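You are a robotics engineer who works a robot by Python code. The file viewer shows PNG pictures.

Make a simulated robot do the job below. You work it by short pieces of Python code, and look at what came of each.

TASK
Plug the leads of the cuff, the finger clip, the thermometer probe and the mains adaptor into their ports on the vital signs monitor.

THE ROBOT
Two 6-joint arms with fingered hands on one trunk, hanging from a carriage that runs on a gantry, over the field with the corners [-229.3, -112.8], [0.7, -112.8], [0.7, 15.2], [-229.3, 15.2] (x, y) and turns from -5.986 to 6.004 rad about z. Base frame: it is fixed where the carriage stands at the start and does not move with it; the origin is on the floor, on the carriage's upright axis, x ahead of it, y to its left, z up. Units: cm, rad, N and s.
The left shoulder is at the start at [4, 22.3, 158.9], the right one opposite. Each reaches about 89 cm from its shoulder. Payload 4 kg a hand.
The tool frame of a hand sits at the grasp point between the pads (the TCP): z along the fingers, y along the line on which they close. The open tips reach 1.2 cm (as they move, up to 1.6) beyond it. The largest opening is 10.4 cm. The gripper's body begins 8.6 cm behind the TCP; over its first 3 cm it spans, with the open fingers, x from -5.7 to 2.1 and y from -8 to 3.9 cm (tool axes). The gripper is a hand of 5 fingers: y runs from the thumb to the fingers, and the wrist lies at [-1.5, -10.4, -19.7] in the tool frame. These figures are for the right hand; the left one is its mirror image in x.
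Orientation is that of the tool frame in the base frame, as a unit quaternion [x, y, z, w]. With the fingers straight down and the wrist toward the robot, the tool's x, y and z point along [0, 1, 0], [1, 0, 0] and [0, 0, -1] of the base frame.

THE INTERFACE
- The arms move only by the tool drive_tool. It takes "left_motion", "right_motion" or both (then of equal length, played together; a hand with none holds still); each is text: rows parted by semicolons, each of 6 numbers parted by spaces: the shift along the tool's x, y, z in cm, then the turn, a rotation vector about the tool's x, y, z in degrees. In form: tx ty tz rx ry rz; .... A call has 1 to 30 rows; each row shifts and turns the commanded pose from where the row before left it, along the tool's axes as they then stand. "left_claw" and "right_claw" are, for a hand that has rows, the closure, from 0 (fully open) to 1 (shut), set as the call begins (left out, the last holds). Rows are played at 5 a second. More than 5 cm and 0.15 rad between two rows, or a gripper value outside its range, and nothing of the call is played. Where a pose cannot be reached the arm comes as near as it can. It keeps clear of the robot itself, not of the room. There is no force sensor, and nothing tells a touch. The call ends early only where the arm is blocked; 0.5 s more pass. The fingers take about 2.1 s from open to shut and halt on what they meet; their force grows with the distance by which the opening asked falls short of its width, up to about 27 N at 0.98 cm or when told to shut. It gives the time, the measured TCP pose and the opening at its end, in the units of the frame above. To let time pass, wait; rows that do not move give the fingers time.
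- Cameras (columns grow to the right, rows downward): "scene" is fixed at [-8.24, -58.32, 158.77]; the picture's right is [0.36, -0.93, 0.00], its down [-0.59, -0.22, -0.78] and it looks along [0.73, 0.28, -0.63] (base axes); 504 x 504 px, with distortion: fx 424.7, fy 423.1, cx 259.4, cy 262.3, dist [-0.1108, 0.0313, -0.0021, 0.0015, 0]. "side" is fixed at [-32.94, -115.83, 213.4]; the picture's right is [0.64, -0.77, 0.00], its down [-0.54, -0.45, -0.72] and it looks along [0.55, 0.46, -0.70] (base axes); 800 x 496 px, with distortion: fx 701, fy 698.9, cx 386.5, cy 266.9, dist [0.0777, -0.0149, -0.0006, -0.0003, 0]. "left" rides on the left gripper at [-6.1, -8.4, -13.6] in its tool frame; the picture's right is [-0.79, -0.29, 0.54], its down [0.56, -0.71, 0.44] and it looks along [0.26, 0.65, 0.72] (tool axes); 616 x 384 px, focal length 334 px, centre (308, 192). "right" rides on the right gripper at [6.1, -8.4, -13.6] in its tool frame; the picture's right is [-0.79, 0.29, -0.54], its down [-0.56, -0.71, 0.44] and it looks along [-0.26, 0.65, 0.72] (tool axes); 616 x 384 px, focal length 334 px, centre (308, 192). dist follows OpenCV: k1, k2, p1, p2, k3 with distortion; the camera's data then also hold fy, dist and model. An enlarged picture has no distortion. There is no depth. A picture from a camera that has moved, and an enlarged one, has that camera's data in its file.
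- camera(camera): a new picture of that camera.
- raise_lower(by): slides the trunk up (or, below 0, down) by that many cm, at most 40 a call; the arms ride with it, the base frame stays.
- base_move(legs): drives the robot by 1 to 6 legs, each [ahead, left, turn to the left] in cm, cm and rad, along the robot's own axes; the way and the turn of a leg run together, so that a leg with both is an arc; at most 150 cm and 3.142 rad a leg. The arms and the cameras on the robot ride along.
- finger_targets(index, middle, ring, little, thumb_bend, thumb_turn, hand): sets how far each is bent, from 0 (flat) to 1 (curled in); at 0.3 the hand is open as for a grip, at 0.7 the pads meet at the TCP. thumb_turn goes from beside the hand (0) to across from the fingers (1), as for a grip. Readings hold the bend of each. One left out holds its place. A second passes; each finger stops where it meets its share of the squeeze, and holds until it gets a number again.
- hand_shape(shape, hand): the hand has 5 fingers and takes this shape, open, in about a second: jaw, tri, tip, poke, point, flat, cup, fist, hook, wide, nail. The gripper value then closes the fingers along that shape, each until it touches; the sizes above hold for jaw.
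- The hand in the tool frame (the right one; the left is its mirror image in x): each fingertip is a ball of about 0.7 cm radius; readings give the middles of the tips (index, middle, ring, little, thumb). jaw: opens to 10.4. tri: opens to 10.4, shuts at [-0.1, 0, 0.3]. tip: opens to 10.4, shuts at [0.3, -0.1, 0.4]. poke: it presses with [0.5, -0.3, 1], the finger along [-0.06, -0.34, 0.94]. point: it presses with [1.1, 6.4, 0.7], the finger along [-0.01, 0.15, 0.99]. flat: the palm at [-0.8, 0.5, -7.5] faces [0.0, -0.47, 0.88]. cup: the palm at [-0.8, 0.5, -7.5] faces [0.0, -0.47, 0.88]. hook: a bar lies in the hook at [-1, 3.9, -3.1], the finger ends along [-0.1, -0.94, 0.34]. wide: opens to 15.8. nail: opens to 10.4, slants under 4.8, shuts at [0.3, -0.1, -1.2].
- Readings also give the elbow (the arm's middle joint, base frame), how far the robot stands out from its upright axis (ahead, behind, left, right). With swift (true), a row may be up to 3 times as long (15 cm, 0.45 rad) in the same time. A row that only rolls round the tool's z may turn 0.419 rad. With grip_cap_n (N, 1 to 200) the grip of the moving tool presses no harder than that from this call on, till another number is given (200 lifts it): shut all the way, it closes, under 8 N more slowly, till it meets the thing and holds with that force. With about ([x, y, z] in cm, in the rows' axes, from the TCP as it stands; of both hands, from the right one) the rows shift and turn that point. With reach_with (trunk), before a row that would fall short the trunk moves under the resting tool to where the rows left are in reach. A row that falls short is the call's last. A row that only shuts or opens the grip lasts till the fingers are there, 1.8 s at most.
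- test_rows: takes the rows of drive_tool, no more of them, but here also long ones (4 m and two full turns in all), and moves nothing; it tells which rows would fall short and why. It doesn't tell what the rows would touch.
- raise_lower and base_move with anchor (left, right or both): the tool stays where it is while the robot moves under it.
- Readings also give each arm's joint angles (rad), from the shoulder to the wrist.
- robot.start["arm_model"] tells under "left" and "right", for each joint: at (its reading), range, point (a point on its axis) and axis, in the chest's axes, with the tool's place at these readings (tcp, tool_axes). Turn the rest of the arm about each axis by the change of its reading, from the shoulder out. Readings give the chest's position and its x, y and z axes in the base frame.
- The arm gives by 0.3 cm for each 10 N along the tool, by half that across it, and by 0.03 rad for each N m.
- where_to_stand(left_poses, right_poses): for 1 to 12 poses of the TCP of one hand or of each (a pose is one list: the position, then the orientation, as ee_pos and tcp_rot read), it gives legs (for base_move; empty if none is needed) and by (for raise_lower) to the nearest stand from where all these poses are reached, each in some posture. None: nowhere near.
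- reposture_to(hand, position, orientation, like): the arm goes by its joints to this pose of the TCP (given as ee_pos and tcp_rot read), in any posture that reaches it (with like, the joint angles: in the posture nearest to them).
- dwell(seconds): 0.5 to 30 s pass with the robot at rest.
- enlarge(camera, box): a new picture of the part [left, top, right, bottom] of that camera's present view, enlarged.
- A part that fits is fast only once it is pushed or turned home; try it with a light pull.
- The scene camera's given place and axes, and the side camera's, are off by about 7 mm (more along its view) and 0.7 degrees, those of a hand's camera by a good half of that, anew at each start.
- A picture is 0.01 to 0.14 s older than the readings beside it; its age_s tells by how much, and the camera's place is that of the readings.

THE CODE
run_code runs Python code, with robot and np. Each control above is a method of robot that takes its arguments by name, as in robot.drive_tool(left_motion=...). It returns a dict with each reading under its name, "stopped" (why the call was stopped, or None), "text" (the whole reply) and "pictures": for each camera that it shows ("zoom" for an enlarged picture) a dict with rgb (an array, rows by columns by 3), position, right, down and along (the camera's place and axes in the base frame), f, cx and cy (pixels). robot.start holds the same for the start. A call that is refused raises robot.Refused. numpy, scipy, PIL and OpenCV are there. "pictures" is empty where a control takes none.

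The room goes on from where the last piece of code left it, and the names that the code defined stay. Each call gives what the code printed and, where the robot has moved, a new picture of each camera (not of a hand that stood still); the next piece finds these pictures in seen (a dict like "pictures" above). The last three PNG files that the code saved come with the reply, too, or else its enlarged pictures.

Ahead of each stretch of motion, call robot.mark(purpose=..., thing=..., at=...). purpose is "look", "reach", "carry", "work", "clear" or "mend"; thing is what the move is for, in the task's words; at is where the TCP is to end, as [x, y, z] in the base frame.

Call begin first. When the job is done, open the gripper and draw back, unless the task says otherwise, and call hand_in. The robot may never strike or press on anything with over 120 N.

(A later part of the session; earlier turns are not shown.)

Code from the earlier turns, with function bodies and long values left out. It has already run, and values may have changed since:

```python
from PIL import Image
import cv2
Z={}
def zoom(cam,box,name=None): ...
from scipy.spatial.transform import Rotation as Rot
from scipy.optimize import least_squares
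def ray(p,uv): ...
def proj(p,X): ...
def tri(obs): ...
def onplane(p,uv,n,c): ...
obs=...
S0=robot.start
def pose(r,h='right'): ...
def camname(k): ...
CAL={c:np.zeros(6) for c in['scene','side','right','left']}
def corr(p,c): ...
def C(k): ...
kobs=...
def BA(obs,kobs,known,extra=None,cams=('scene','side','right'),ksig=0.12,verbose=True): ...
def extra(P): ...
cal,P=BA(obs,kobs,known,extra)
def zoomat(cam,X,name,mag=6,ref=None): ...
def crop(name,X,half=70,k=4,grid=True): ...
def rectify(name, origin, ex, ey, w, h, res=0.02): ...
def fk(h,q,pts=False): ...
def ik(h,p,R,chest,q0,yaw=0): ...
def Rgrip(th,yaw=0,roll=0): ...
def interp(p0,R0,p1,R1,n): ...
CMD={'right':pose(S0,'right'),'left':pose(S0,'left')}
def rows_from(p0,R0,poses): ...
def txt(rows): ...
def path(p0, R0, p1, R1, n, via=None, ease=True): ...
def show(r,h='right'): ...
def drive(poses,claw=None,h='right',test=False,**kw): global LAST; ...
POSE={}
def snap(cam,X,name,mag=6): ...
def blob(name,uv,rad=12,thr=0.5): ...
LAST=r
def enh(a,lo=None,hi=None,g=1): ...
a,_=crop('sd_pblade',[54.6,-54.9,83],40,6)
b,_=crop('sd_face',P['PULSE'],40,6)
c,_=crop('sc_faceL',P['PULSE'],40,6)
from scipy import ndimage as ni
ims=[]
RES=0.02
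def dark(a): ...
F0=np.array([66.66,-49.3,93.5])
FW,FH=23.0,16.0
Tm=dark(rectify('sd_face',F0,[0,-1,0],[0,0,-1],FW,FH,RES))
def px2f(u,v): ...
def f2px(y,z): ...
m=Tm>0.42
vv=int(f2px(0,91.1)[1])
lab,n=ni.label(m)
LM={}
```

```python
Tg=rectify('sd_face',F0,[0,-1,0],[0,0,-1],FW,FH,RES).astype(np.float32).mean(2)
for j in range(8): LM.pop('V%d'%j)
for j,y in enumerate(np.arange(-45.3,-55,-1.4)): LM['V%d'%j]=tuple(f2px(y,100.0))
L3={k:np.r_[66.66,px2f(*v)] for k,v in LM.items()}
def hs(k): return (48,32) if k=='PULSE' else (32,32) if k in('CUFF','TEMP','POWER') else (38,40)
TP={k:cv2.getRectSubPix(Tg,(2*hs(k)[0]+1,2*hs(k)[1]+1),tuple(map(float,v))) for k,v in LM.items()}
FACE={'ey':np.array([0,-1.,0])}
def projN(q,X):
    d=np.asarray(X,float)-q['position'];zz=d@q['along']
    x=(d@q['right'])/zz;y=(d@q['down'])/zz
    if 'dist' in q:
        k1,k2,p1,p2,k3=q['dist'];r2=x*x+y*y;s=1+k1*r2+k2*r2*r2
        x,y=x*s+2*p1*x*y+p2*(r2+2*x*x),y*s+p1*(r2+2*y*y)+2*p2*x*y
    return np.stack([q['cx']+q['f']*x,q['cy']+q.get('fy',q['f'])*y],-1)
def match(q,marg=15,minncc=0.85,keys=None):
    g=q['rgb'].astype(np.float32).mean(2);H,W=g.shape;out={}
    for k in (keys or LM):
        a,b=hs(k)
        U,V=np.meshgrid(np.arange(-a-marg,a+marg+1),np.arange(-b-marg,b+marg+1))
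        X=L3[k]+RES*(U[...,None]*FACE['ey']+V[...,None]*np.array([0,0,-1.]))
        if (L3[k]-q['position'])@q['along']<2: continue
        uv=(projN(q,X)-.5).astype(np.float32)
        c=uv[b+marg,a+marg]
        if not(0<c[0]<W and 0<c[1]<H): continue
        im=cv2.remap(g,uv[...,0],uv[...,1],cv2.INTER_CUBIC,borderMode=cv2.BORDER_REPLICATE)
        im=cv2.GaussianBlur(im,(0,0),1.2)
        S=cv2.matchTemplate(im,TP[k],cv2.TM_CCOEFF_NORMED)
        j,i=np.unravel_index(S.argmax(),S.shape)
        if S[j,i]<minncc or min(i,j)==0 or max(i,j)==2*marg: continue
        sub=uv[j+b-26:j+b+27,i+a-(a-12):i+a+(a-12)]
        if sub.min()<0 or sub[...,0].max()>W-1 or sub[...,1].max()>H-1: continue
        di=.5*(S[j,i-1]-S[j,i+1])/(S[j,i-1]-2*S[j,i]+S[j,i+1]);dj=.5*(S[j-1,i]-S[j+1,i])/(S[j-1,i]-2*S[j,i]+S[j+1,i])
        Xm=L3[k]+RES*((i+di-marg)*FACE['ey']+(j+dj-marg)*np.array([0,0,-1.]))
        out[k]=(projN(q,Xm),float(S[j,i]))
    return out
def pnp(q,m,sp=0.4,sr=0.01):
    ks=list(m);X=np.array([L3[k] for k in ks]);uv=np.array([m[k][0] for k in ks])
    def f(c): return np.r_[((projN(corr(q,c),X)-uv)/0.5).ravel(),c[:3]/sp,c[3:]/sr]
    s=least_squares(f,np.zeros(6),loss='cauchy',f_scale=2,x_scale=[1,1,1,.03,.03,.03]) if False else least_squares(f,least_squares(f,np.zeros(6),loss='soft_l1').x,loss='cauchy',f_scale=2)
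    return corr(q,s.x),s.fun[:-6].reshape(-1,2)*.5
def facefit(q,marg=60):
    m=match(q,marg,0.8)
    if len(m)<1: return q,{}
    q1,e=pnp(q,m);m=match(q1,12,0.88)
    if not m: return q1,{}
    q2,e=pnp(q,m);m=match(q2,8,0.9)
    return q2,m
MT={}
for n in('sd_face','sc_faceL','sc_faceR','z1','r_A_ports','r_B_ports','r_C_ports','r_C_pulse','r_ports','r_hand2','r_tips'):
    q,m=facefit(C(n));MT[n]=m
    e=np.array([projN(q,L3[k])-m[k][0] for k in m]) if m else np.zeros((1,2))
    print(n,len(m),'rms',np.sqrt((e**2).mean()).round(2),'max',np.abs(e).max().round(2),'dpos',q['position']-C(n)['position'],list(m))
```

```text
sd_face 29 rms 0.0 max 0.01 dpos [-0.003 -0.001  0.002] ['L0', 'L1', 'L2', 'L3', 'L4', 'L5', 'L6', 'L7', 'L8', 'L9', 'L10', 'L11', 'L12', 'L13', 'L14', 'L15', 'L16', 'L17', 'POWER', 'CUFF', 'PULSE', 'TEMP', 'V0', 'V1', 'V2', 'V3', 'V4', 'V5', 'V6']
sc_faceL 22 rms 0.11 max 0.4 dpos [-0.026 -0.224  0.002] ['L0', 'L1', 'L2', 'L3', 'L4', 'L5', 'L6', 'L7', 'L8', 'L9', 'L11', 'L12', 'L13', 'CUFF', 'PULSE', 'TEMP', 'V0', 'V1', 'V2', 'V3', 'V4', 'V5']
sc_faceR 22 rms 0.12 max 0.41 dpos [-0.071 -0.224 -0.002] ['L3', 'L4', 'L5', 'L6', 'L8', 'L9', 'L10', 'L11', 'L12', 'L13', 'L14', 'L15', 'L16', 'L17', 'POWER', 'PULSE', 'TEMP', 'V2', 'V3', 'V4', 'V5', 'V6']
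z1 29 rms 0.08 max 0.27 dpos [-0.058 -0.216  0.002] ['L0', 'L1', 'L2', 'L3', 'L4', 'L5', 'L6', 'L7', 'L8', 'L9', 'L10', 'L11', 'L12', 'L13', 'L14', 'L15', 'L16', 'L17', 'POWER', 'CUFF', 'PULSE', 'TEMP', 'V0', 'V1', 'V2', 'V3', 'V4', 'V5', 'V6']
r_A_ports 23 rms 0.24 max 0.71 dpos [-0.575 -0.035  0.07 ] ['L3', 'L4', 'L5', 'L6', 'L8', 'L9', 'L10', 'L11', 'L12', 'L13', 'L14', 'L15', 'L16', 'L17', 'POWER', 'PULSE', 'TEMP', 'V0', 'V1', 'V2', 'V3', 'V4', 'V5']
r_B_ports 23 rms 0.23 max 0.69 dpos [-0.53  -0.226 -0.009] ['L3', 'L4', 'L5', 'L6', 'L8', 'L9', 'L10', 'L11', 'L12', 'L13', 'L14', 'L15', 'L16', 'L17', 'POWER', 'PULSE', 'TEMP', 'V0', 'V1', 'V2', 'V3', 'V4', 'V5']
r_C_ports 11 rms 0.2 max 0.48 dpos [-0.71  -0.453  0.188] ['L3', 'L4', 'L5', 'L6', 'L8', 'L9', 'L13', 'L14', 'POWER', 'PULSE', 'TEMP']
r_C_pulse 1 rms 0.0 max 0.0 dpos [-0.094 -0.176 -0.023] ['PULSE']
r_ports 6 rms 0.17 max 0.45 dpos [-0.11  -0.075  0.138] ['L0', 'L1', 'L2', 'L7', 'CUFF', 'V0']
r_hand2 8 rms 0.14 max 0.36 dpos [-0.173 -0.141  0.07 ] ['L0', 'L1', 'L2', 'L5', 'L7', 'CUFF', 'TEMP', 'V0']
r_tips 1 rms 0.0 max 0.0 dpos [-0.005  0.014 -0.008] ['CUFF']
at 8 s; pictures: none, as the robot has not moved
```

```python
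HE_p=np.array([6.1,-8.4,-13.6])
p0,R0=pose(S0);pic=S0['pictures']['right']
def camM(p):
    M=np.array([p['right'],p['down'],p['along']]).T;U,_,Vt=np.linalg.svd(M);return U@Vt
HE_R=camM({'right':[-0.79,0.29,-0.54],'down':[-0.56,-0.71,0.44],'along':[-0.26,0.65,0.72]})
for n in('r_A_ports','r_B_ports','r_C_ports'):
    (p,R),_=POSE[n];print(R.T@(Z[n]['position']-p),np.degrees(Rot.from_matrix(HE_R.T@R.T@camM(Z[n])).as_rotvec()))
print(R0.T@(pic['position']-p0),np.degrees(Rot.from_matrix(HE_R.T@R0.T@camM(pic)).as_rotvec()))
def handprior(p,R,pic):
    R2=camM(pic)@HE_R.T
    Rm=R@Rot.from_rotvec(0.5*Rot.from_matrix(R.T@R2).as_rotvec()).as_matrix()
    return .5*(p+np.array(pic['position'])-Rm@HE_p),Rm
STOP={'S':handprior(p0,R0,Z['r_ports'])}
for s in'ABC': STOP[s]=handprior(*POSE['r_%s_ports'%s][0],Z['r_%s_ports'%s])
def stopof(n):
    t=n.split('_')
    return t[1] if len(t)>2 and t[1] in STOP else 'S'
DS={s:np.zeros(6) for s in STOP}
def hand(s,d=None):
    d=DS[s] if d is None else d
    return STOP[s][0]+d[:3],Rot.from_rotvec(d[3:]).as_matrix()@STOP[s][1]
def camfromhand(pic,p,R,c):
    q=dict(pic);q['position']=p+R@(HE_p+HE_R@c[:3]);M=R@HE_R@Rot.from_rotvec(c[3:]).as_matrix()
    q['right'],q['down'],q['along']=M.T;return q
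def C(n,cal=None,ds=None):
    cal=cal or CAL;ds=ds or DS;c=camname(n)
    if c=='right':
        s=stopof(n);return camfromhand(Z[n],*hand(s,ds[s]),cal[c])
    return corr(Z[n],cal[c])
ft=np.array(S0['right_fingertips']);ftl=np.array(S0['left_fingertips'])*[-1,1,1];ft=(ft+ftl)/2
fA=POSE['r_A_tips'][1]
HOBS=[(ft[int(k[1])],'S',a,b,0.08 if k in('t1','t2') else 0.12) for k in kobs for a,b in kobs[k]]
HOBS+=[(fA[0],'A','r_A_tips',(325,79),0.07),(fA[0],'C','r_C_plugs',(455.5,103),0.07)]
for k in('CUFF','PULSE','TEMP','POWER','tabBL','tabFL','tabBR','cross1','cross2'): obs.pop(k,None)
obs['btipc']=[('r_C_plugs',(205.5,293)),('sd_C_hand',(475,256))]
obs['clip_end']+=[('r_A_tips',(172,112)),('r_C_ports',(577,60))]
MT.pop('r_hand2',None)
def BA2(verbose=True):
    cams=('scene','side','right');stops=list(STOP);names=list(obs);lms=list(L3)
    X0=np.array([tri([(C(a),b) for a,b in obs[n]])[0] for n in names])
    yaw0=np.arctan2(FACE['ey'][0],-FACE['ey'][1]);x00=np.mean([L3[k][0]-(L3[k][1]+49.3)*-np.tan(yaw0) for k in lms])
    x0=np.concatenate([CAL[c] for c in cams]+[DS[s] for s in stops]+[X0.ravel(),[x00,yaw0],np.array([L3[k][1:] for k in lms]).ravel()])
    def unpack(x):
        i=0;cal={};ds={}
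        for c in cams: cal[c]=x[i:i+6];i+=6
        for s in stops: ds[s]=x[i:i+6];i+=6
        Pn=dict(zip(names,x[i:i+3*len(names)].reshape(-1,3)));i+=3*len(names)
        xf,yaw=x[i:i+2];yz=x[i+2:].reshape(-1,2)
        L=np.c_[xf-(yz[:,0]+49.3)*np.tan(yaw),yz]
        return cal,ds,Pn,dict(zip(lms,L)),yaw
    def res(x,rep=False):
        cal,ds,Pn,L,yaw=unpack(x);out=[];cache={}
        def cc(a):
            if a not in cache: cache[a]=C(a,cal,ds)
            return cache[a]
        for n in names:
            e=[projN(cc(a),Pn[n])-b for a,b in obs[n]];out+=[np.ravel(e)/1.5]
            if rep: print(n,Pn[n],np.round(e,1).tolist())
        for a,m in MT.items():
            if not m: continue
            e=projN(cc(a),np.array([L[k] for k in m]))-np.array([m[k][0] for k in m]);out.append(e.ravel()/0.3)
            if rep: print(a,len(m),np.sqrt((e**2).mean()).round(2))
        for t,s,a,b,sg in HOBS:
            p,R=hand(s,ds[s]);X=p+R@t;q=cc(a);e=(projN(q,X)-b)/q['f']*((X-q['position'])@q['along']);out.append(e/sg)
            if rep: print('tip',t,a,e)
        for c in cams:
            s=0.6 if c=='right' else 1
            out+=[cal[c][:3]/(np.array([.45,.45,.8])*s),cal[c][3:]/(np.radians(0.5)*s)]
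        for s in stops: out+=[ds[s][:3]/0.07,ds[s][3:]/0.0015]
        out.append([(L[k][2]-L['CUFF'][2])/.005 for k in('PULSE','TEMP','POWER')])
        return np.concatenate(out)
    s=least_squares(res,x0,loss='soft_l1',f_scale=2,x_scale='jac',max_nfev=40)
    cal,ds,Pn,L,yaw=unpack(s.x)
    if verbose: res(s.x,True)
    CAL.update(cal);DS.update(ds);P.update(Pn);L3.update(L);FACE['ey']=np.array([np.sin(yaw),-np.cos(yaw),0])
    cov=np.linalg.inv(s.jac.T@s.jac);sd=np.sqrt(np.diag(cov))
    for i,c in enumerate(cams): print(c,cal[c][:3],np.degrees(cal[c][3:]),'sd',sd[6*i:6*i+3],np.degrees(sd[6*i+3:6*i+6]))
    for t in stops: print(t,ds[t][:3],np.degrees(ds[t][3:]))
    print('yaw',np.degrees(yaw),{k:L[k].round(3).tolist() for k in('CUFF','PULSE','TEMP','POWER')},'sd',sd[-2*len(lms)-2:][:4])
BA2()
```

```text
[  6.112  -8.254 -13.562] [-0.046  0.032 -0.162]
[  6.328  -8.449 -13.575] [ 0.01   0.025 -0.021]
[  6.197  -8.509 -13.516] [-0.039  0.137 -0.072]
[  6.05  -8.34 -13.59] [ 0.058  0.109 -0.092]
otip [ 54.717 -35.461  82.8  ] [[0.6, -0.6], [-0.3, 0.4], [-0.2, -0.2]]
ktip [ 55.668 -39.803  82.786] [[-0.3, -0.4], [-0.1, 0.5], [0.3, -0.2]]
btip [ 56.664 -46.907  82.944] [[0.0, -0.3], [-0.2, 0.5], [0.2, -0.3]]
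ptip [ 55.318 -54.993  82.848] [[0.6, 0.3], [-0.1, -0.4], [-0.3, 0.1]]
oend [ 49.796 -35.294  82.803] [[-0.0, 0.2], [0.2, -0.4], [-0.1, 0.2]]
kend [ 51.193 -40.442  82.769] [[-1.0, -0.5], [0.1, 0.6], [0.5, -0.1]]
bend [ 50.058 -47.034  82.831] [[-0.5, 0.8], [0.3, -0.4], [0.2, 0.0]]
pend [ 50.987 -54.229  82.749] [[-0.1, 0.5], [-0.4, 0.4], [0.6, -0.9]]
monBL [ 67.342 -37.674  82.377] [[0.3, 0.2], [-0.2, -0.1], [-0.1, -0.2]]
probe_tip [ 70.111 -32.13   82.972] [[0.4, -0.0], [0.2, 0.1], [-0.5, 0.0]]
probe_end [ 59.17  -31.879  83.262] [[-0.8, 0.7], [-0.1, -1.3], [0.6, -0.1]]
clip_end [ 64.798 -65.697  82.835] [[-1.1, 0.1], [0.5, 0.8], [-0.7, -0.3], [-0.0, -0.1]]
cuff_end [ 64.862 -75.507  83.218] [[-0.0, 0.1], [-0.0, -0.1]]
monTL [ 67.329 -37.513 101.103] [[0.5, 1.4], [-0.2, -1.6]]
monTR [ 66.837 -61.245 101.505] [[-0.0, -0.1], [-0.0, 0.1]]
monTBL [ 76.682 -37.559 101.156] [[-0.4, 0.0], [0.2, 0.3], [0.5, -0.3]]
btipc [ 56.218 -46.939  82.945] [[-0.1, -0.1], [-0.1, 0.1]]
sd_face 29 0.12
sc_faceL 22 0.05
sc_faceR 22 0.06
z1 29 0.08
r_A_ports 23 0.11
r_B_ports 23 0.11
r_C_ports 11 0.09
r_C_pulse 1 0.07
r_ports 6 0.08
r_tips 1 0.14
tip [1.125 5.795 0.32 ] sc_hand [-0.046  0.024]
tip [1.125 5.795 0.32 ] sd_hand [-0.06  0.04]
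tip [1.125 5.795 0.32 ] r_tips [-0.029 -0.013]
tip [-1.     5.86   0.375] sc_hand [-0.003 -0.005]
tip [-1.     5.86   0.375] sd_hand [-0.025  0.02 ]
tip [-1.     5.86   0.375] r_tips [-0.026  0.032]
tip [-3.125  5.9   -0.015] sc_hand [ 0.059 -0.02 ]
tip [-3.125  5.9   -0.015] sd_hand [0.014 0.009]
tip [-3.125  5.9   -0.015] r_ports [0.051 0.012]
tip [-5.5    5.505 -1.785] sc_hand [0.057 0.05 ]
tip [-5.5    5.505 -1.785] sd_hand [0.006 0.078]
tip [ 0.03 -5.88  0.17] sc_hand [-0.041 -0.093]
tip [ 0.03 -5.88  0.17] sd_hand [-0.01  -0.061]
tip [0.8  2.4  0.37] r_A_tips [-0.015 -0.031]
tip [0.8  2.4  0.37] r_C_plugs [-0.002 -0.058]
scene [-0.409  0.231  0.081] [-0.509  0.032 -0.016] sd [0.15  0.138 0.189] [0.096 0.114 0.101]
side [-0.262  0.227 -0.447] [0.441 0.454 0.061] sd [0.258 0.208 0.358] [0.079 0.102 0.111]
right [ 0.28  -0.525  0.405] [-0.057 -0.32  -0.158] sd [0.048 0.043 0.091] [0.07  0.093 0.129]
S [ 0.013 -0.016  0.015] [ 0.001 -0.006 -0.002]
A [-0.094  0.07  -0.001] [-0.019  0.034 -0.001]
B [ 0.035 -0.026 -0.01 ] [-0.031  0.008 -0.03 ]
C [ 0.048 -0.03   0.002] [ 0.063 -0.046  0.075]
yaw 0.002749780837610952 {'CUFF': [67.004, -41.047, 87.133], 'PULSE': [67.004, -46.537, 87.133], 'TEMP': [67.005, -52.018, 87.133], 'POWER': [67.005, -57.5, 87.133]} sd [0.079 0.003 0.08  0.106]
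at 8 s; pictures: none, as the robot has not moved
```

```python
snap('right',[55,-46.9,82.9],'r_C_bpin',mag=6)
snap('side',[53,-46.9,82.9],'sd_blue',mag=6)
a,_=crop('r_C_bpin',[54.6,-46.9,82.9],170,3)
Image.fromarray(a[200:800]).save('a.png')
```

```text
at 8 s; pictures: a.png
```

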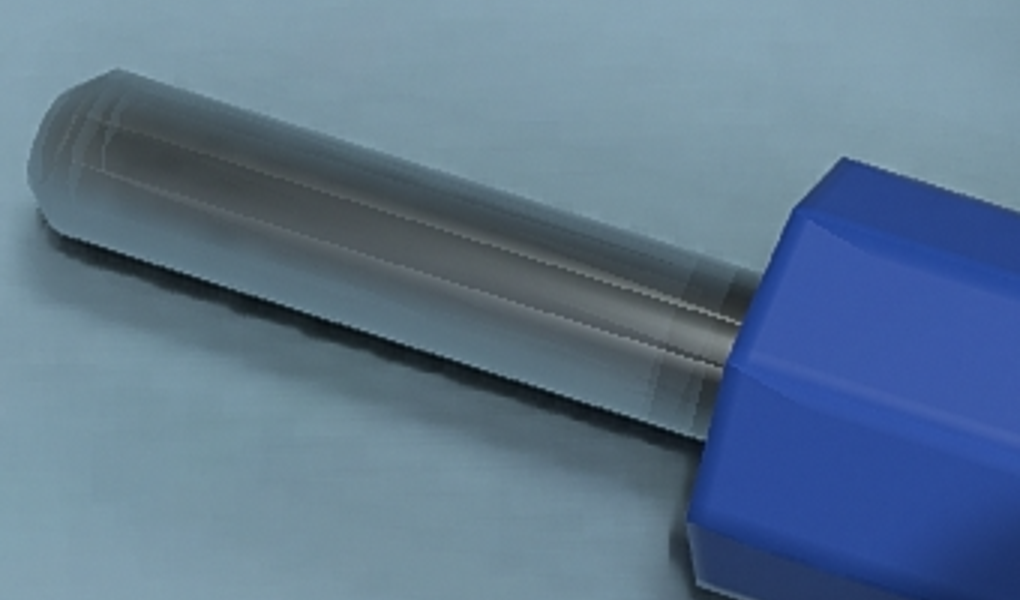

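```python
from scipy.spatial import ConvexHull
from matplotlib.path import Path as MPath
def ring(x,r,n=8,ph=22.5):
    a=np.radians(ph)+np.arange(n)*2*np.pi/n
    return np.c_[np.full(n,x),r*np.cos(a),r*np.sin(a)]
def rect(x,w,h): return np.array([[x,w/2,h/2],[x,-w/2,h/2],[x,-w/2,-h/2],[x,w/2,-h/2]])
def parts(D):
    if 'bw' in D:
        r=D['rr'];sph=np.vstack([ring(r*np.sin(a),r*np.cos(a),12,0) for a in np.radians([-90,-60,-30,0,30,60,90])])
        cs=np.vstack([rect(-r,D['bw']-2*r,D['bh']-2*r),rect(-D['Lb']+r,D['bw']-2*r,D['bh']-2*r)])
        body=(cs[:,None]+sph[None]).reshape(-1,3)
        pin=np.vstack([rect(0,D['pw'],D['ph']),rect(D['Lp']-D['cl'],D['pw'],D['ph']),rect(D['Lp'],D['pw']-2*D['cr'],D['ph']-2*D['cr'])])
    else:
        Rb=D['w']/2/np.cos(np.pi/8)
        body=np.vstack([ring(0,Rb),ring(-D['Lb'],Rb),ring(-D['Lb']-D['Lt'],D['Rt'])])
        pin=np.vstack([ring(0,D['rp'],32),ring(D['Lp']-D['cl'],D['rp'],32),ring(D['Lp'],D['rp']-D['cr'],32)])
    return [body,pin]
def inside(poly,pts,m):
    c=poly.astype(np.float32).reshape(-1,1,2)
    return np.array([cv2.pointPolygonTest(c,(float(a),float(b)),True)>-m for a,b in pts])
def samples(q,D,p,R,step=4,excl=None):
    pr=[projN(q,V@R.T+p) for V in parts(D)];hs_=[ConvexHull(u).vertices for u in pr];out=[]
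    H,W=q['rgb'].shape[:2]
    for k in(0,1):
        h=hs_[k];acc=0
        for i,j in zip(h,np.roll(h,-1)):
            a,b=pr[k][i],pr[k][j];L=np.linalg.norm(b-a)
            if L<1e-6: continue
            nrm=np.array([b[1]-a[1],a[0]-b[0]])/L
            s=acc
            while s<L:
                out.append((k,i,j,s/L,a+(b-a)*s/L,nrm));s+=step
            acc=s-L
    pts=np.array([o[4] for o in out]);ks=np.array([o[0] for o in out])
    ok=(pts[:,0]>6)&(pts[:,0]<W-6)&(pts[:,1]>6)&(pts[:,1]<H-6)
    ok&=~((ks==1)&inside(pr[0][hs_[0]],pts,3))
    if excl is not None: ok&=~excl(pts,ks)
    return [o for o,g in zip(out,ok) if g]
def edges(q,S,rng,kind):
    im=cv2.GaussianBlur(q['rgb'].astype(np.float32),(0,0),0.7)
    ts=np.arange(-rng-1,rng+1.01,0.25);out=[]
    for k,i,j,s,u,n in S:
        tg=np.array([-n[1],n[0]])
        pts=u[None,None]+ts[None,:,None]*n+np.array([-1.,0,1])[:,None,None]*tg-.5
        pr=cv2.remap(im,pts[...,0].astype(np.float32),pts[...,1].astype(np.float32),cv2.INTER_LINEAR).mean(0)
        if k==0 and kind!='black':
            f=pr/(pr.sum(1,keepdims=True)+30)*400
        else: f=pr/1.7
        g=np.linalg.norm(f[4:]-f[:-4],axis=1);tt=ts[2:-2]
        gw=g*np.exp(-.5*(tt/rng)**2)
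        m=gw.argmax()
        if m==0 or m==len(g)-1 or g[m]<3: continue
        lo,hi=max(m-3,0),min(m+4,len(g));w=np.maximum(g[lo:hi]-.6*g[m],0)
        out.append((k,i,j,s,u+n*(tt[lo:hi]@w/w.sum()),n))
    return out
def fitplug(views,D,p,R,kind,free=(),rngs=(8,5,3,2),prior=None,excl=None,verbose=True):
    D=dict(D)
    for rng in rngs:
        E=[edges(q,samples(q,D,p,R,excl=(excl or {}).get(n)),rng,kind) for n,q in enumerate(views)]
        E=[(q,*[np.array([o[c] for o in e]) for c in range(6)]) for q,e in zip(views,E) if len(e)]
        def un(x):
            D2=dict(D)
            for f,v in zip(free,x[6:]): D2[f]=D[f]+v
            return D2,p+x[:3],Rot.from_rotvec(x[3:6]).as_matrix()@R
        def f(x):
            D2,p2,R2=un(x);V=parts(D2);off=len(V[0]);V=np.vstack(V)@R2.T+p2;o=[]
            for q,k,i,j,s,u,n in E:
                uv=projN(q,V[i+k*off]*(1-s[:,None])+V[j+k*off]*s[:,None]);o.append(((uv-u)*n).sum(1))
            o.append(x[6:]/0.1);o.append(x[:3]/1.0);o.append(x[3:6]/.3)
            if prior: o.append(prior(p2,R2,D2))
            return np.concatenate(o)
        s=least_squares(f,np.zeros(6+len(free)),loss='cauchy',f_scale=max(.7,rng/4),x_scale=.01)
        D,p,R=un(s.x)
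    n=sum(len(e[1]) for e in E)
    if verbose:
        sd=np.sqrt(np.diag(np.linalg.pinv(s.jac.T@s.jac)))
        print(kind,'n',n,'med',np.median(np.abs(s.fun[:n])).round(2),'p',p,'ypr',Rot.from_matrix(R).as_euler('ZYX',degrees=True).round(2),'sd',sd[:3],np.degrees(sd[3:6]).round(2),{k:round(D[k],3) for k in free})
    return D,p,R
def overlay(q,D,p,R,k=3,pad=25,extra=None,size=None):
    pr=[projN(q,V@R.T+p) for V in parts(D)];al=np.vstack(pr)
    H,W=q['rgb'].shape[:2]
    lo=np.maximum(al.min(0)-pad,0).astype(int);hi=np.minimum(al.max(0)+pad,[W,H]).astype(int)
    if size: k=min(size/(hi-lo))
    im=cv2.resize(q['rgb'][lo[1]:hi[1],lo[0]:hi[0]],None,fx=k,fy=k,interpolation=cv2.INTER_CUBIC)
    for u,c in zip(pr,((255,255,0),(255,0,0))):
        h=((u[ConvexHull(u).vertices]-lo)*k-.5)*16
        cv2.polylines(im,[h.round().astype(np.int32)],True,c,1,cv2.LINE_AA,4)
    for X in (extra or []):
        u=((projN(q,X)-lo)*k-.5)*16;cv2.circle(im,tuple(u.round().astype(int)),40,(0,255,0),1,cv2.LINE_AA,4)
    if size:
        o=np.zeros((size,size,3),np.uint8);o[:im.shape[0],:im.shape[1]]=im[:size,:size];im=o
    return im
def Ryaw(a): return Rot.from_euler('z',a,degrees=True).as_matrix()
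DIM={'blue':dict(w=1.4,Lb=2.85,Lt=.9,Rt=.3,rp=.3175,Lp=2.95,cl=.2,cr=.1),
'orange':dict(w=1.15,Lb=2.85,Lt=.8,Rt=.28,rp=.175,Lp=1.35,cl=.2,cr=.1),
'black':dict(w=1.15,Lb=2.85,Lt=.8,Rt=.28,rp=.275,Lp=.9,cl=.2,cr=.1),
'purple':dict(bw=1.65,bh=1.0,Lb=2.7,rr=.15,pw=1.2,ph=.45,Lp=.9,cl=.2,cr=.1)}
PL={}
for k,t,e in(('blue','btip','bend'),('orange','otip','oend'),('black','ktip','kend'),('purple','ptip','pend')):
    d=P[t]-P[e];a=np.degrees(np.arctan2(d[1],d[0]));R=Ryaw(a)
    PL[k]=((P[t]*[1,1,0]+[0,0,P[e][2]])-R[:,0]*(DIM[k]['Lp']+.1),R)
VW={'blue':['r_bp','sc_bp','sd_blue','r_C_bpin'],'purple':['r_bp','sc_bp','sd_pblade','r_C_pblade'],'orange':['r_ok','sc_ok','sd_plugs'],'black':['r_ok','sc_ok','sd_plugs']}
ims=[]
for k in DIM:
    free=('bw','bh','Lb','pw','ph','Lp','cl','cr','rr') if k=='purple' else ('w','Lb','Lt','Rt','rp','Lp','cl','cr')
    vs=[C(n) for n in VW[k]]
    D,p,R=fitplug(vs,DIM[k],*PL[k],k,free,rngs=(10,8,5,3,2,2))
    DIM[k]=D;PL[k]=(p,R)
    row=[overlay(q,D,p,R,size=330,pad=12) for q in vs]
    ims.append(np.hstack(row+[np.zeros((330,330,3),np.uint8)]*(4-len(row))))
Image.fromarray(np.vstack(ims)).save('a.png')
```

```text
Traceback (most recent call last):
  File "code28", line 3, in <module>
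    from matplotlib.path import Path as MPath
ModuleNotFoundError: No module named 'matplotlib'
at 8 s; pictures: none, as the robot has not moved
```

```python
from scipy.spatial import ConvexHull
def ring(x,r,n=8,ph=22.5):
    a=np.radians(ph)+np.arange(n)*2*np.pi/n
    return np.c_[np.full(n,x),r*np.cos(a),r*np.sin(a)]
def rect(x,w,h): return np.array([[x,w/2,h/2],[x,-w/2,h/2],[x,-w/2,-h/2],[x,w/2,-h/2]])
def parts(D):
    if 'bw' in D:
        r=D['rr'];sph=np.vstack([ring(r*np.sin(a),r*np.cos(a),12,0) for a in np.radians([-90,-60,-30,0,30,60,90])])
        cs=np.vstack([rect(-r,D['bw']-2*r,D['bh']-2*r),rect(-D['Lb']+r,D['bw']-2*r,D['bh']-2*r)])
        body=(cs[:,None]+sph[None]).reshape(-1,3)
        pin=np.vstack([rect(0,D['pw'],D['ph']),rect(D['Lp']-D['cl'],D['pw'],D['ph']),rect(D['Lp'],D['pw']-2*D['cr'],D['ph']-2*D['cr'])])
    else:
        Rb=D['w']/2/np.cos(np.pi/8)
        body=np.vstack([ring(0,Rb),ring(-D['Lb'],Rb),ring(-D['Lb']-D['Lt'],D['Rt'])])
        pin=np.vstack([ring(0,D['rp'],32),ring(D['Lp']-D['cl'],D['rp'],32),ring(D['Lp'],D['rp']-D['cr'],32)])
    return [body,pin]
def inside(poly,pts,m):
    c=np.asarray(poly).astype(np.float32).reshape(-1,1,2)
    return np.array([cv2.pointPolygonTest(c,(float(a),float(b)),True)>-m for a,b in pts])
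def samples(q,D,p,R,step=4,excl=None):
    pr=[projN(q,V@R.T+p) for V in parts(D)];hs_=[ConvexHull(u).vertices for u in pr];out=[]
    H,W=q['rgb'].shape[:2]
    for k in(0,1):
        h=hs_[k];acc=0
        for i,j in zip(h,np.roll(h,-1)):
            a,b=pr[k][i],pr[k][j];L=np.linalg.norm(b-a)
            if L<1e-6: continue
            nrm=np.array([b[1]-a[1],a[0]-b[0]])/L
            s=acc
            while s<L:
                out.append((k,i,j,s/L,a+(b-a)*s/L,nrm));s+=step
            acc=s-L
    pts=np.array([o[4] for o in out]);ks=np.array([o[0] for o in out])
    ok=(pts[:,0]>6)&(pts[:,0]<W-6)&(pts[:,1]>6)&(pts[:,1]<H-6)
    ok&=~((ks==1)&inside(pr[0][hs_[0]],pts,3))
    if excl is not None: ok&=~excl(pts,ks)
    return [o for o,g in zip(out,ok) if g]
def edges(q,S,rng,kind):
    im=cv2.GaussianBlur(q['rgb'].astype(np.float32),(0,0),0.7)
    ts=np.arange(-rng-1,rng+1.01,0.25);out=[]
    for k,i,j,s,u,n in S:
        tg=np.array([-n[1],n[0]])
        pts=u[None,None]+ts[None,:,None]*n+np.array([-1.,0,1])[:,None,None]*tg-.5
        pr=cv2.remap(im,pts[...,0].astype(np.float32),pts[...,1].astype(np.float32),cv2.INTER_LINEAR).mean(0)
        if k==0 and kind!='black':
            f=pr/(pr.sum(1,keepdims=True)+30)*400
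        else: f=pr/1.7
        g=np.linalg.norm(f[4:]-f[:-4],axis=1);tt=ts[2:-2]
        gw=g*np.exp(-.5*(tt/rng)**2)
        m=gw.argmax()
        if m==0 or m==len(g)-1 or g[m]<3: continue
        lo,hi=max(m-3,0),min(m+4,len(g));w=np.maximum(g[lo:hi]-.6*g[m],0)
        out.append((k,i,j,s,u+n*(tt[lo:hi]@w/w.sum()),n))
    return out
def fitplug(views,D,p,R,kind,free=(),rngs=(8,5,3,2),prior=None,excl=None,verbose=True):
    D=dict(D)
    for rng in rngs:
        E=[edges(q,samples(q,D,p,R,excl=(excl or {}).get(n)),rng,kind) for n,q in enumerate(views)]
        E=[(q,*[np.array([o[c] for o in e]) for c in range(6)]) for q,e in zip(views,E) if len(e)]
        def un(x):
            D2=dict(D)
            for f,v in zip(free,x[6:]): D2[f]=D[f]+v
            return D2,p+x[:3],Rot.from_rotvec(x[3:6]).as_matrix()@R
        def f(x):
            D2,p2,R2=un(x);V=parts(D2);off=len(V[0]);V=np.vstack(V)@R2.T+p2;o=[]
            for q,k,i,j,s,u,n in E:
                uv=projN(q,V[i+k*off]*(1-s[:,None])+V[j+k*off]*s[:,None]);o.append(((uv-u)*n).sum(1))
            o.append(x[6:]/0.1);o.append(x[:3]/1.0);o.append(x[3:6]/.3)
            if prior: o.append(prior(p2,R2,D2))
            return np.concatenate(o)
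        s=least_squares(f,np.zeros(6+len(free)),loss='cauchy',f_scale=max(.7,rng/4),x_scale=.01)
        D,p,R=un(s.x)
    n=sum(len(e[1]) for e in E)
    if verbose:
        sd=np.sqrt(np.diag(np.linalg.pinv(s.jac.T@s.jac)))
        print(kind,'n',n,'med',np.median(np.abs(s.fun[:n])).round(2),'p',p,'ypr',Rot.from_matrix(R).as_euler('ZYX',degrees=True).round(2),'sd',sd[:3],np.degrees(sd[3:6]).round(2),{k:round(float(D[k]),3) for k in free})
    return D,p,R
def overlay(q,D,p,R,k=3,pad=25,extra=None,size=None):
    pr=[projN(q,V@R.T+p) for V in parts(D)];al=np.vstack(pr)
    H,W=q['rgb'].shape[:2]
    lo=np.maximum(al.min(0)-pad,0).astype(int);hi=np.minimum(al.max(0)+pad,[W,H]).astype(int)
    if size: k=min(size/(hi-lo))
    im=cv2.resize(q['rgb'][lo[1]:hi[1],lo[0]:hi[0]],None,fx=k,fy=k,interpolation=cv2.INTER_CUBIC)
    for u,c in zip(pr,((255,255,0),(255,0,0))):
        h=((u[ConvexHull(u).vertices]-lo)*k-.5)*16
        cv2.polylines(im,[h.round().astype(np.int32)],True,c,1,cv2.LINE_AA,4)
    for X in (extra or []):
        u=((projN(q,X)-lo)*k-.5)*16;cv2.circle(im,tuple(int(v) for v in u.round()),40,(0,255,0),1,cv2.LINE_AA,4)
    if size:
        o=np.zeros((size,size,3),np.uint8);o[:im.shape[0],:im.shape[1]]=im[:size,:size];im=o
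    return im
def Ryaw(a): return Rot.from_euler('z',a,degrees=True).as_matrix()
DIM={'blue':dict(w=1.4,Lb=2.85,Lt=.9,Rt=.3,rp=.3175,Lp=2.95,cl=.2,cr=.1),
'orange':dict(w=1.15,Lb=2.85,Lt=.8,Rt=.28,rp=.175,Lp=1.35,cl=.2,cr=.1),
'black':dict(w=1.15,Lb=2.85,Lt=.8,Rt=.28,rp=.275,Lp=.9,cl=.2,cr=.1),
'purple':dict(bw=1.65,bh=1.0,Lb=2.7,rr=.15,pw=1.2,ph=.45,Lp=.9,cl=.2,cr=.1)}
PL={}
for k,t,e in(('blue','btip','bend'),('orange','otip','oend'),('black','ktip','kend'),('purple','ptip','pend')):
    d=P[t]-P[e];a=np.degrees(np.arctan2(d[1],d[0]));R=Ryaw(a)
    PL[k]=((P[t]*[1,1,0]+[0,0,P[e][2]])-R[:,0]*(DIM[k]['Lp']+.1),R)
VW={'blue':['r_bp','sc_bp','sd_blue','r_C_bpin'],'purple':['r_bp','sc_bp','sd_pblade','r_C_pblade'],'orange':['r_ok','sc_ok','sd_plugs'],'black':['r_ok','sc_ok','sd_plugs']}
ims=[]
for k in DIM:
    free=('bw','bh','Lb','pw','ph','Lp','cl','cr','rr') if k=='purple' else ('w','Lb','Lt','Rt','rp','Lp','cl','cr')
    vs=[C(n) for n in VW[k]]
    D,p,R=fitplug(vs,DIM[k],*PL[k],k,free,rngs=(10,8,5,3,2,2))
    DIM[k]=D;PL[k]=(p,R)
    row=[overlay(q,D,p,R,size=330,pad=12) for q in vs]
    ims.append(np.hstack(row+[np.zeros((330,330,3),np.uint8)]*(4-len(row))))
Image.fromarray(np.vstack(ims)).save('a.png')
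```

```text
blue n 528 med 0.2 p [ 53.558 -46.979  82.965] ypr [0.99 0.04 5.6 ] sd [0.004 0.003 0.008] [1.34 0.22 0.07] {'w': 1.47, 'Lb': 2.642, 'Lt': 0.897, 'Rt': 0.32, 'rp': 0.311, 'Lp': 2.957, 'cl': 0.151, 'cr': 0.12}
orange n 224 med 0.2 p [ 53.394 -35.439  82.798] ypr [-2.24  0.04  6.66] sd [0.014 0.004 0.014] [2.28 0.46 0.13] {'w': 1.132, 'Lb': 2.834, 'Lt': 0.804, 'Rt': 0.308, 'rp': 0.173, 'Lp': 1.331, 'cl': 0.162, 'cr': 0.07}
black n 209 med 0.16 p [ 54.698 -39.962  82.804] ypr [7.71 0.01 1.04] sd [0.013 0.005 0.016] [1.83 0.51 0.15] {'w': 1.172, 'Lb': 2.8, 'Lt': 1.174, 'Rt': 0.166, 'rp': 0.263, 'Lp': 0.911, 'cl': 0.161, 'cr': 0.115}
purple n 373 med 0.23 p [ 54.435 -54.847  82.777] ypr [-9.83 -0.3   0.39] sd [0.007 0.006 0.01 ] [0.76 0.42 0.22] {'bw': 1.658, 'bh': 1.2, 'Lb': 2.735, 'pw': 1.245, 'ph': 0.373, 'Lp': 0.887, 'cl': 0.2, 'cr': 0.079, 'rr': 0.195}
at 8 s; pictures: a.png
```

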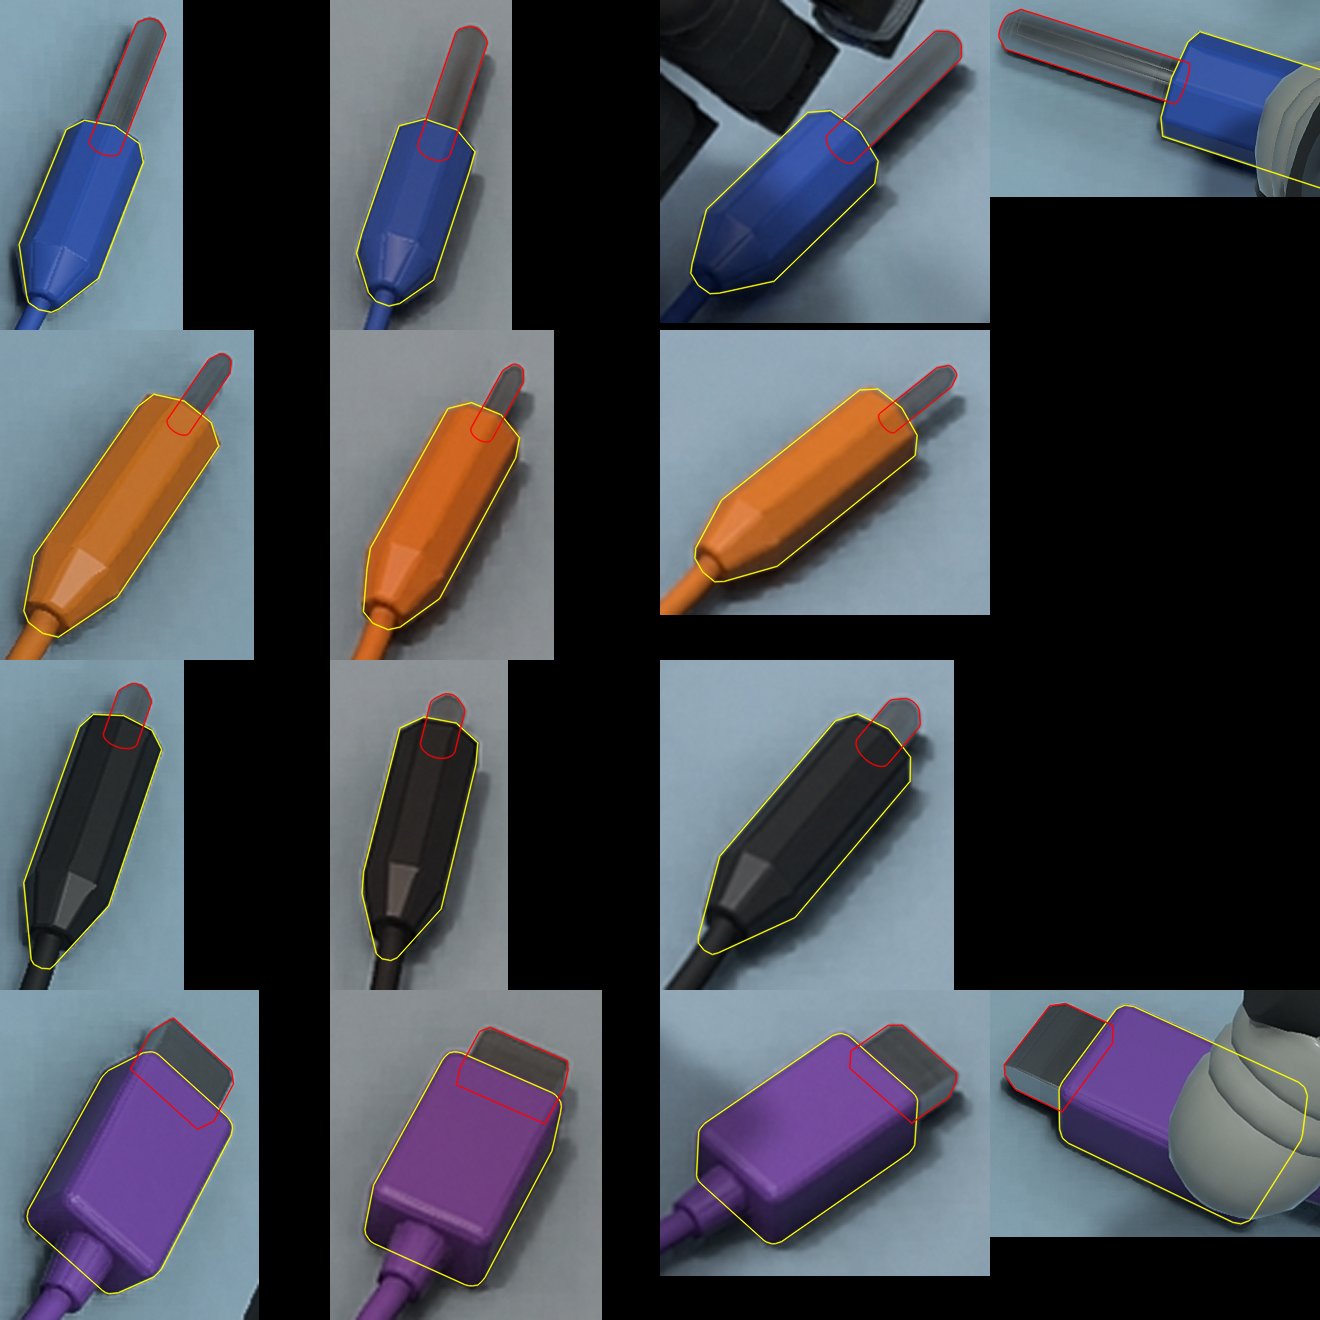

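```python
DIM['black'].update(Lt=.8,Rt=.3);DIM['purple'].update(pw=1.2,ph=.45,cr=.1)
TABLE=82.22
for s in'ABC': print(s,hand(s)[0],np.degrees(Rot.from_matrix(hand(s)[1]@Rgrip(30).T).as_rotvec()))
def gframe(d):
    gy=np.array(d,float)/np.linalg.norm(d);gz=np.array([0,0,1.])-gy*gy[2];gz/=np.linalg.norm(gz)
    return np.array([np.cross(gy,gz),gy,gz]).T
TH=34
def grasp_pose(k,back,zc,d=(0.69,2.8,0.10),mid=(0.325,-0.1,0.34),th=None):
    p,R=PL[k];yaw=np.degrees(np.arctan2(R[1,0],R[0,0]))
    Rt=Rgrip(th or TH,yaw)@gframe(d).T
    c=p-R[:,0]*back;c[2]=zc
    return c-Rt@np.array(mid),Rt
pg,Rg=grasp_pose('blue',1.5,83.05)
print(pg,Rot.from_matrix(Rg).as_quat())
for n,t in(('camera',HE_p),('littleDIP',[-5.06,-.23,-4.25]),('littlePIP',[-5.5,1.77,-4.52]),('wrist',[-1.5,-10.4,-19.7])): print(n,Rg@t+pg)
robot.mark(purpose="reach",thing="plug of the cuff's lead",at=pg.round(2).tolist())
pl=path(*CMD['right'],pg+[0,0,1.3],Rg,6,via=[pg+[0,0,4.5]])
r=drive(pl)
```

```text
A [ 50.026 -46.921 115.604] [ 0.239 -0.165 -0.004]
B [ 49.978 -46.913 115.497] [ 0.181 -0.106  0.029]
C [ 50.009 -46.906  90.58 ] [ 0.28  -0.238  0.116]
[ 51.586 -47.021  83.142] [ 0.95  -0.112  0.292 -0.021]
camera [ 50.568 -39.874  98.654]
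littleDIP [ 45.185 -45.551  83.906]
littlePIP [ 44.28  -47.393  83.676]
wrist [ 41.444 -36.062  99.741]
t 10.1 stopped None pos [ 51.48 -47.05  84.55] err [-0.106 -0.029  0.108] roterr [ 0.04 -0.35  0.01] w 3.46
  index [0.8  2.4  0.37] thumb [-0.06 -2.72  0.26] world [ 51.851 -49.577  84.43 ] [ 52.121 -44.394  84.595] chest [-0.07, 0.0, 133.84] q [0.106, 0.216, 0.0, 1.44, -0.478, -1.201, 2.115]
at 10 s; pictures: scene, right, side
```

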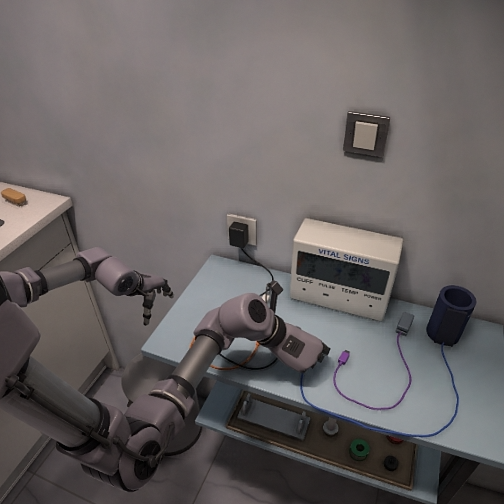

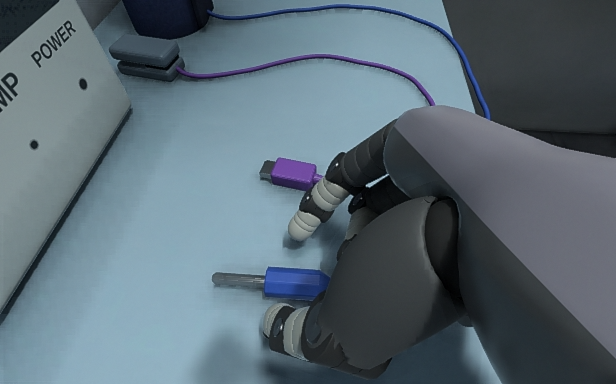

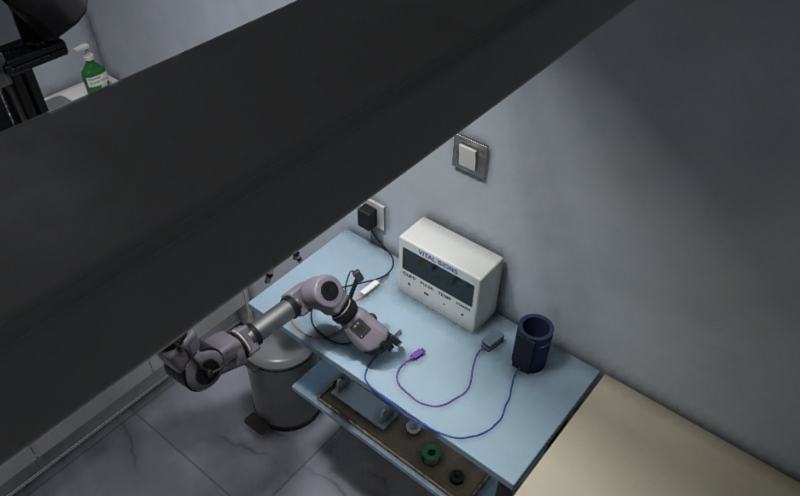

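```python
def newstop(s):
    pic=robot.camera(camera='right')['pictures']['right']
    STOP[s]=handprior(*pose(LAST),pic);DS[s]=np.zeros(6);Z['r_%s_full'%s]=pic
    return pic
def rzoom(s,X,tag,mag=6):
    q=C('r_%s_full'%s);uv=projN(q,np.array(X,float)) if len(X)==3 else X
    w,h=616/mag/2,384/mag/2
    u=np.clip(uv[0],w,616-w);v=np.clip(uv[1],h,384-h)
    n='r_%s_%s'%(s,tag)
    Z[n]=robot.enlarge(camera='right',box=[float(u-w),float(v-h),float(u+w),float(v+h)])['pictures']['zoom']
    return n
def locate(s,names,verbose=True):
    for it,(mg,nc) in enumerate(((40,.8),(12,.88),(8,.9))):
        ms={n:match(C(n),mg,nc) for n in names};ms={n:m for n,m in ms.items() if m}
        if not ms: print('no landmarks');return
        def f(d):
            o=[d[:3]/.07,d[3:]/.0015]
            for n,m in ms.items():
                q=camfromhand(Z[n],*hand(s,d),CAL['right'])
                o.append(((projN(q,np.array([L3[k] for k in m]))-np.array([m[k][0] for k in m]))/(0.4 if it else 2)).ravel())
            return np.concatenate(o)
        so=least_squares(f,DS[s],loss='soft_l1',x_scale=[.07]*3+[.0015]*3);so=least_squares(f,so.x,loss='cauchy',f_scale=2.5,x_scale=[.07]*3+[.0015]*3)
        DS[s]=so.x
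    MT.update(ms)
    p,R=hand(s);pc,Rc=CMD['right']
    if verbose: print('stop',s,'n',{n:len(m) for n,m in ms.items()},'rms',(np.sqrt((so.fun[6:]**2).mean())*.4).round(2),'ds',DS[s][:3],np.degrees(DS[s][3:]),'\n  true-cmd',p-pc,np.degrees(Rot.from_matrix(R@Rc.T).as_rotvec()))
    return p,R
newstop('D')
ns=[rzoom('D',[67,-55,88.8],'face',2.8),rzoom('D',[53.6,-47,83],'plug',4),rzoom('D',[53.6,-54.7,82.8],'purple',6)]
p,R=locate('D',ns[:1])
f=np.array(LAST['right_fingertips']);print('index',R@f[0]+p,'thumb',R@f[4]+p)
def hexcl(q,p,R,f):
    # hide edge samples near the fingers
    def ex(pts,ks):
        m=np.zeros(len(pts),bool)
        for t in(f[0],f[4]):
            X=R@t+p;u=projN(q,X);r=.8*q['f']/((X-q['position'])@q['along']);m|=np.linalg.norm(pts-u,axis=1)<r
        return m
    return ex
D,pp,RR=fitplug([C(ns[1])],DIM['blue'],*PL['blue'],'blue',rngs=(12,8,5,3,2),prior=lambda p,R,D:np.array([(p[2]-82.965)/.002,R[2,0]/.0005]))
D,pp2,RR2=fitplug([C(ns[2])],DIM['purple'],*PL['purple'],'purple',rngs=(12,8,5,3,2),prior=lambda p,R,D:np.array([(p[2]-82.777)/.002,R[2,0]/.0005]))
Image.fromarray(np.hstack([overlay(C(ns[1]),DIM['blue'],pp,RR,size=600,pad=110,extra=[R@f[0]+p,R@f[4]+p]),overlay(C(ns[2]),DIM['purple'],pp2,RR2,size=600)])).save('a.png')
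```

```text
stop D n {'r_D_face': 5} rms 0.19 ds [0.105 0.105 0.178] [-0.021 -0.039  0.07 ] 
  true-cmd [0.068 0.051 0.209] [ 0.029 -0.277  0.192]
index [ 52.033 -49.496  84.531] thumb [ 52.287 -44.312  84.695]
blue n 260 med 0.15 p [ 53.568 -46.96   82.965] ypr [0.88 0.   2.38] sd [0.003 0.002 0.002] [3.14 0.06 0.05] {}
purple n 221 med 0.14 p [ 54.433 -54.828  82.777] ypr [-9.97 -0.    0.65] sd [0.002 0.003 0.002] [0.4  0.08 0.08] {}
at 10 s; pictures: a.png
```

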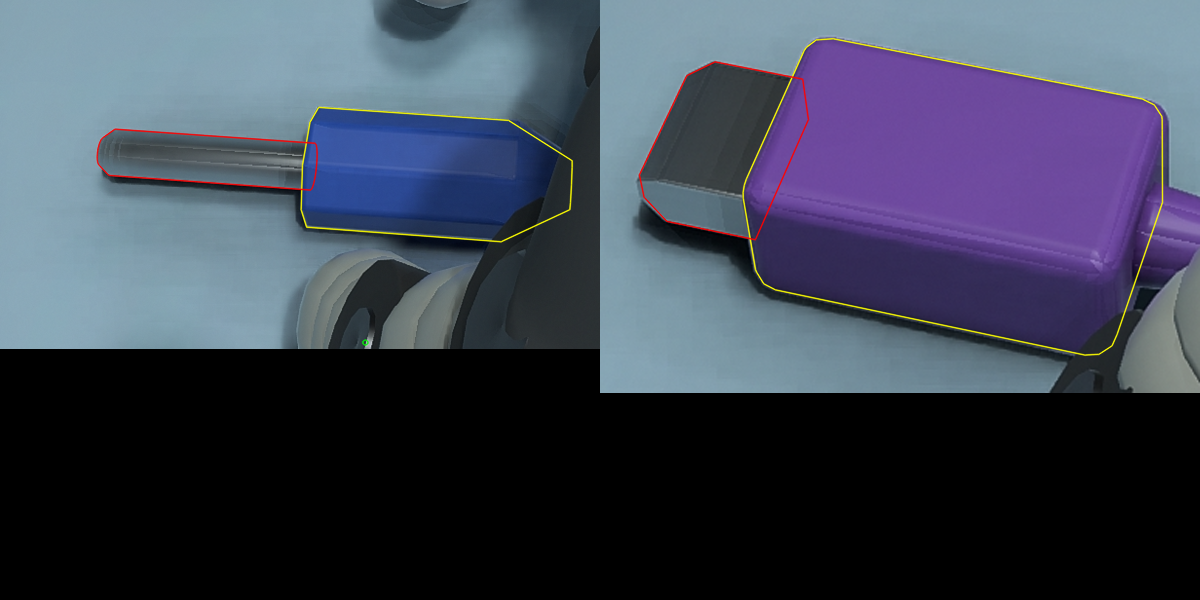

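```python
n=rzoom('D',[52.2,-47,84.6],'tips',2.6)
Image.fromarray(Z[n]['rgb']).save('a.png')
BA2(False)
p,R=hand('D');pc,Rc=CMD['right'];print(p-pc,np.degrees(Rot.from_matrix(R@Rc.T).as_rotvec()))
print('index',R@f[0]+p,'thumb',R@f[4]+p,projN(C(n),R@f[0]+p),projN(C(n),R@f[4]+p))
VW['blue'].append('r_D_plug');VW['purple'].append('r_D_purple')
for k in DIM:
    free=('bw','bh','Lb','Lp','cl','cr','rr') if k=='purple' else ('w','Lb','rp','Lp','cl','cr')
    DIM[k],*PL[k]=fitplug([C(n) for n in VW[k]],DIM[k],*PL[k],k,free,rngs=(8,5,3,2,2))
```

```text
scene [-0.438  0.23  -0.072] [-0.526  0.045  0.001] sd [0.149 0.135 0.178] [0.093 0.112 0.101]
side [-0.29   0.23  -0.766] [0.43  0.465 0.079] sd [0.257 0.203 0.334] [0.077 0.102 0.11 ]
right [ 0.275 -0.526  0.364] [-0.065 -0.328 -0.162] sd [0.048 0.042 0.089] [0.067 0.092 0.128]
S [-0.019 -0.01   0.01 ] [ 0.001 -0.004 -0.013]
A [-0.108  0.04  -0.013] [-0.024  0.042 -0.02 ]
B [ 0.021 -0.057 -0.022] [-0.036  0.016 -0.05 ]
C [ 0.028 -0.058 -0.056] [ 0.059 -0.027  0.061]
D [0.085 0.081 0.099] [-0.003 -0.041  0.058]
yaw -0.009108828714532079 {'CUFF': [67.028, -41.054, 87.055], 'PULSE': [67.027, -46.555, 87.054], 'TEMP': [67.026, -52.049, 87.054], 'POWER': [67.025, -57.546, 87.055]} sd [0.072 0.003 0.078 0.101]
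[0.048 0.026 0.13 ] [ 0.047 -0.28   0.179]
index [ 52.012 -49.52   84.451] thumb [ 52.268 -44.336  84.617] [332.074  80.033] [282.732 336.52 ]
blue n 784 med 0.4 p [ 53.555 -46.993  82.871] ypr [0.87 0.13 6.13] sd [0.004 0.002 0.007] [1.27 0.2  0.07] {'w': 1.459, 'Lb': 2.695, 'rp': 0.312, 'Lp': 2.966, 'cl': 0.157, 'cr': 0.125}
orange n 223 med 0.23 p [ 53.387 -35.432  82.719] ypr [-2.27  0.15  8.79] sd [0.014 0.004 0.014] [2.75 0.48 0.13] {'w': 1.126, 'Lb': 2.839, 'rp': 0.173, 'Lp': 1.326, 'cl': 0.163, 'cr': 0.062}
black n 201 med 0.18 p [ 54.693 -39.963  82.722] ypr [7.69 0.17 0.91] sd [0.013 0.005 0.016] [1.92 0.57 0.16] {'w': 1.174, 'Lb': 2.833, 'rp': 0.263, 'Lp': 0.916, 'cl': 0.162, 'cr': 0.117}
purple n 603 med 0.3 p [ 54.419 -54.877  82.664] ypr [-9.96 -0.15  0.25] sd [0.005 0.005 0.006] [0.48 0.26 0.17] {'bw': 1.628, 'bh': 1.164, 'Lb': 2.679, 'Lp': 0.886, 'cl': 0.178, 'cr': 0.068, 'rr': 0.136}
at 10 s; pictures: a.png
```

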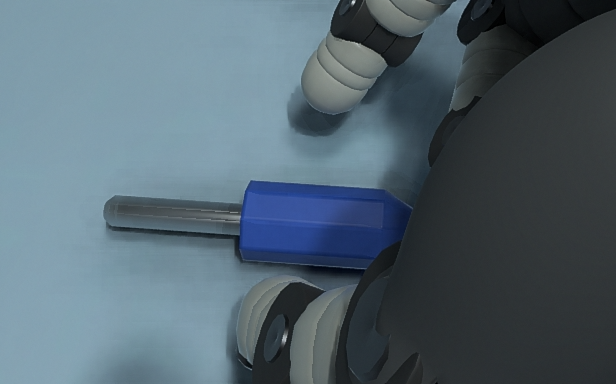

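```python
TABLE=82.14
pc,Rc=CMD['right']
r=drive(path(pc,Rc,pc+[-0.03,-0.03,-1.56],Rc,3))
r=drive([CMD['right']],claw=1.0)
print(r['right_bend'])
```

```text
t 11.0 stopped None pos [ 51.58 -47.16  82.93] err [ 0.024 -0.109  0.048] roterr [-0.25 -0.33  0.16] w 3.46
  index [0.74 2.26 0.41] thumb [-0.06 -2.72  0.26] world [ 51.96  -49.538  82.77 ] [ 52.214 -44.502  82.962] chest [-0.06, -0.02, 133.84] q [0.106, 0.213, 0.0, 1.388, -0.497, -1.152, 2.143]
t 12.3 stopped None pos [ 51.54 -47.18  82.94] err [-0.016 -0.129  0.058] roterr [-0.04 -0.47  0.23] w 0.57
  index [0.61 0.88 0.58] thumb [-0.01 -1.55  0.41] world [ 52.185 -48.187  82.708] [ 52.067 -45.676  82.762] chest [-0.06, -0.02, 133.84] q [0.106, 0.213, 0.0, 1.391, -0.492, -1.154, 2.143]
[0.67, 0.93, 0.95, 0.96, 0.66, 1.0]
at 12 s; pictures: scene, right, side
```

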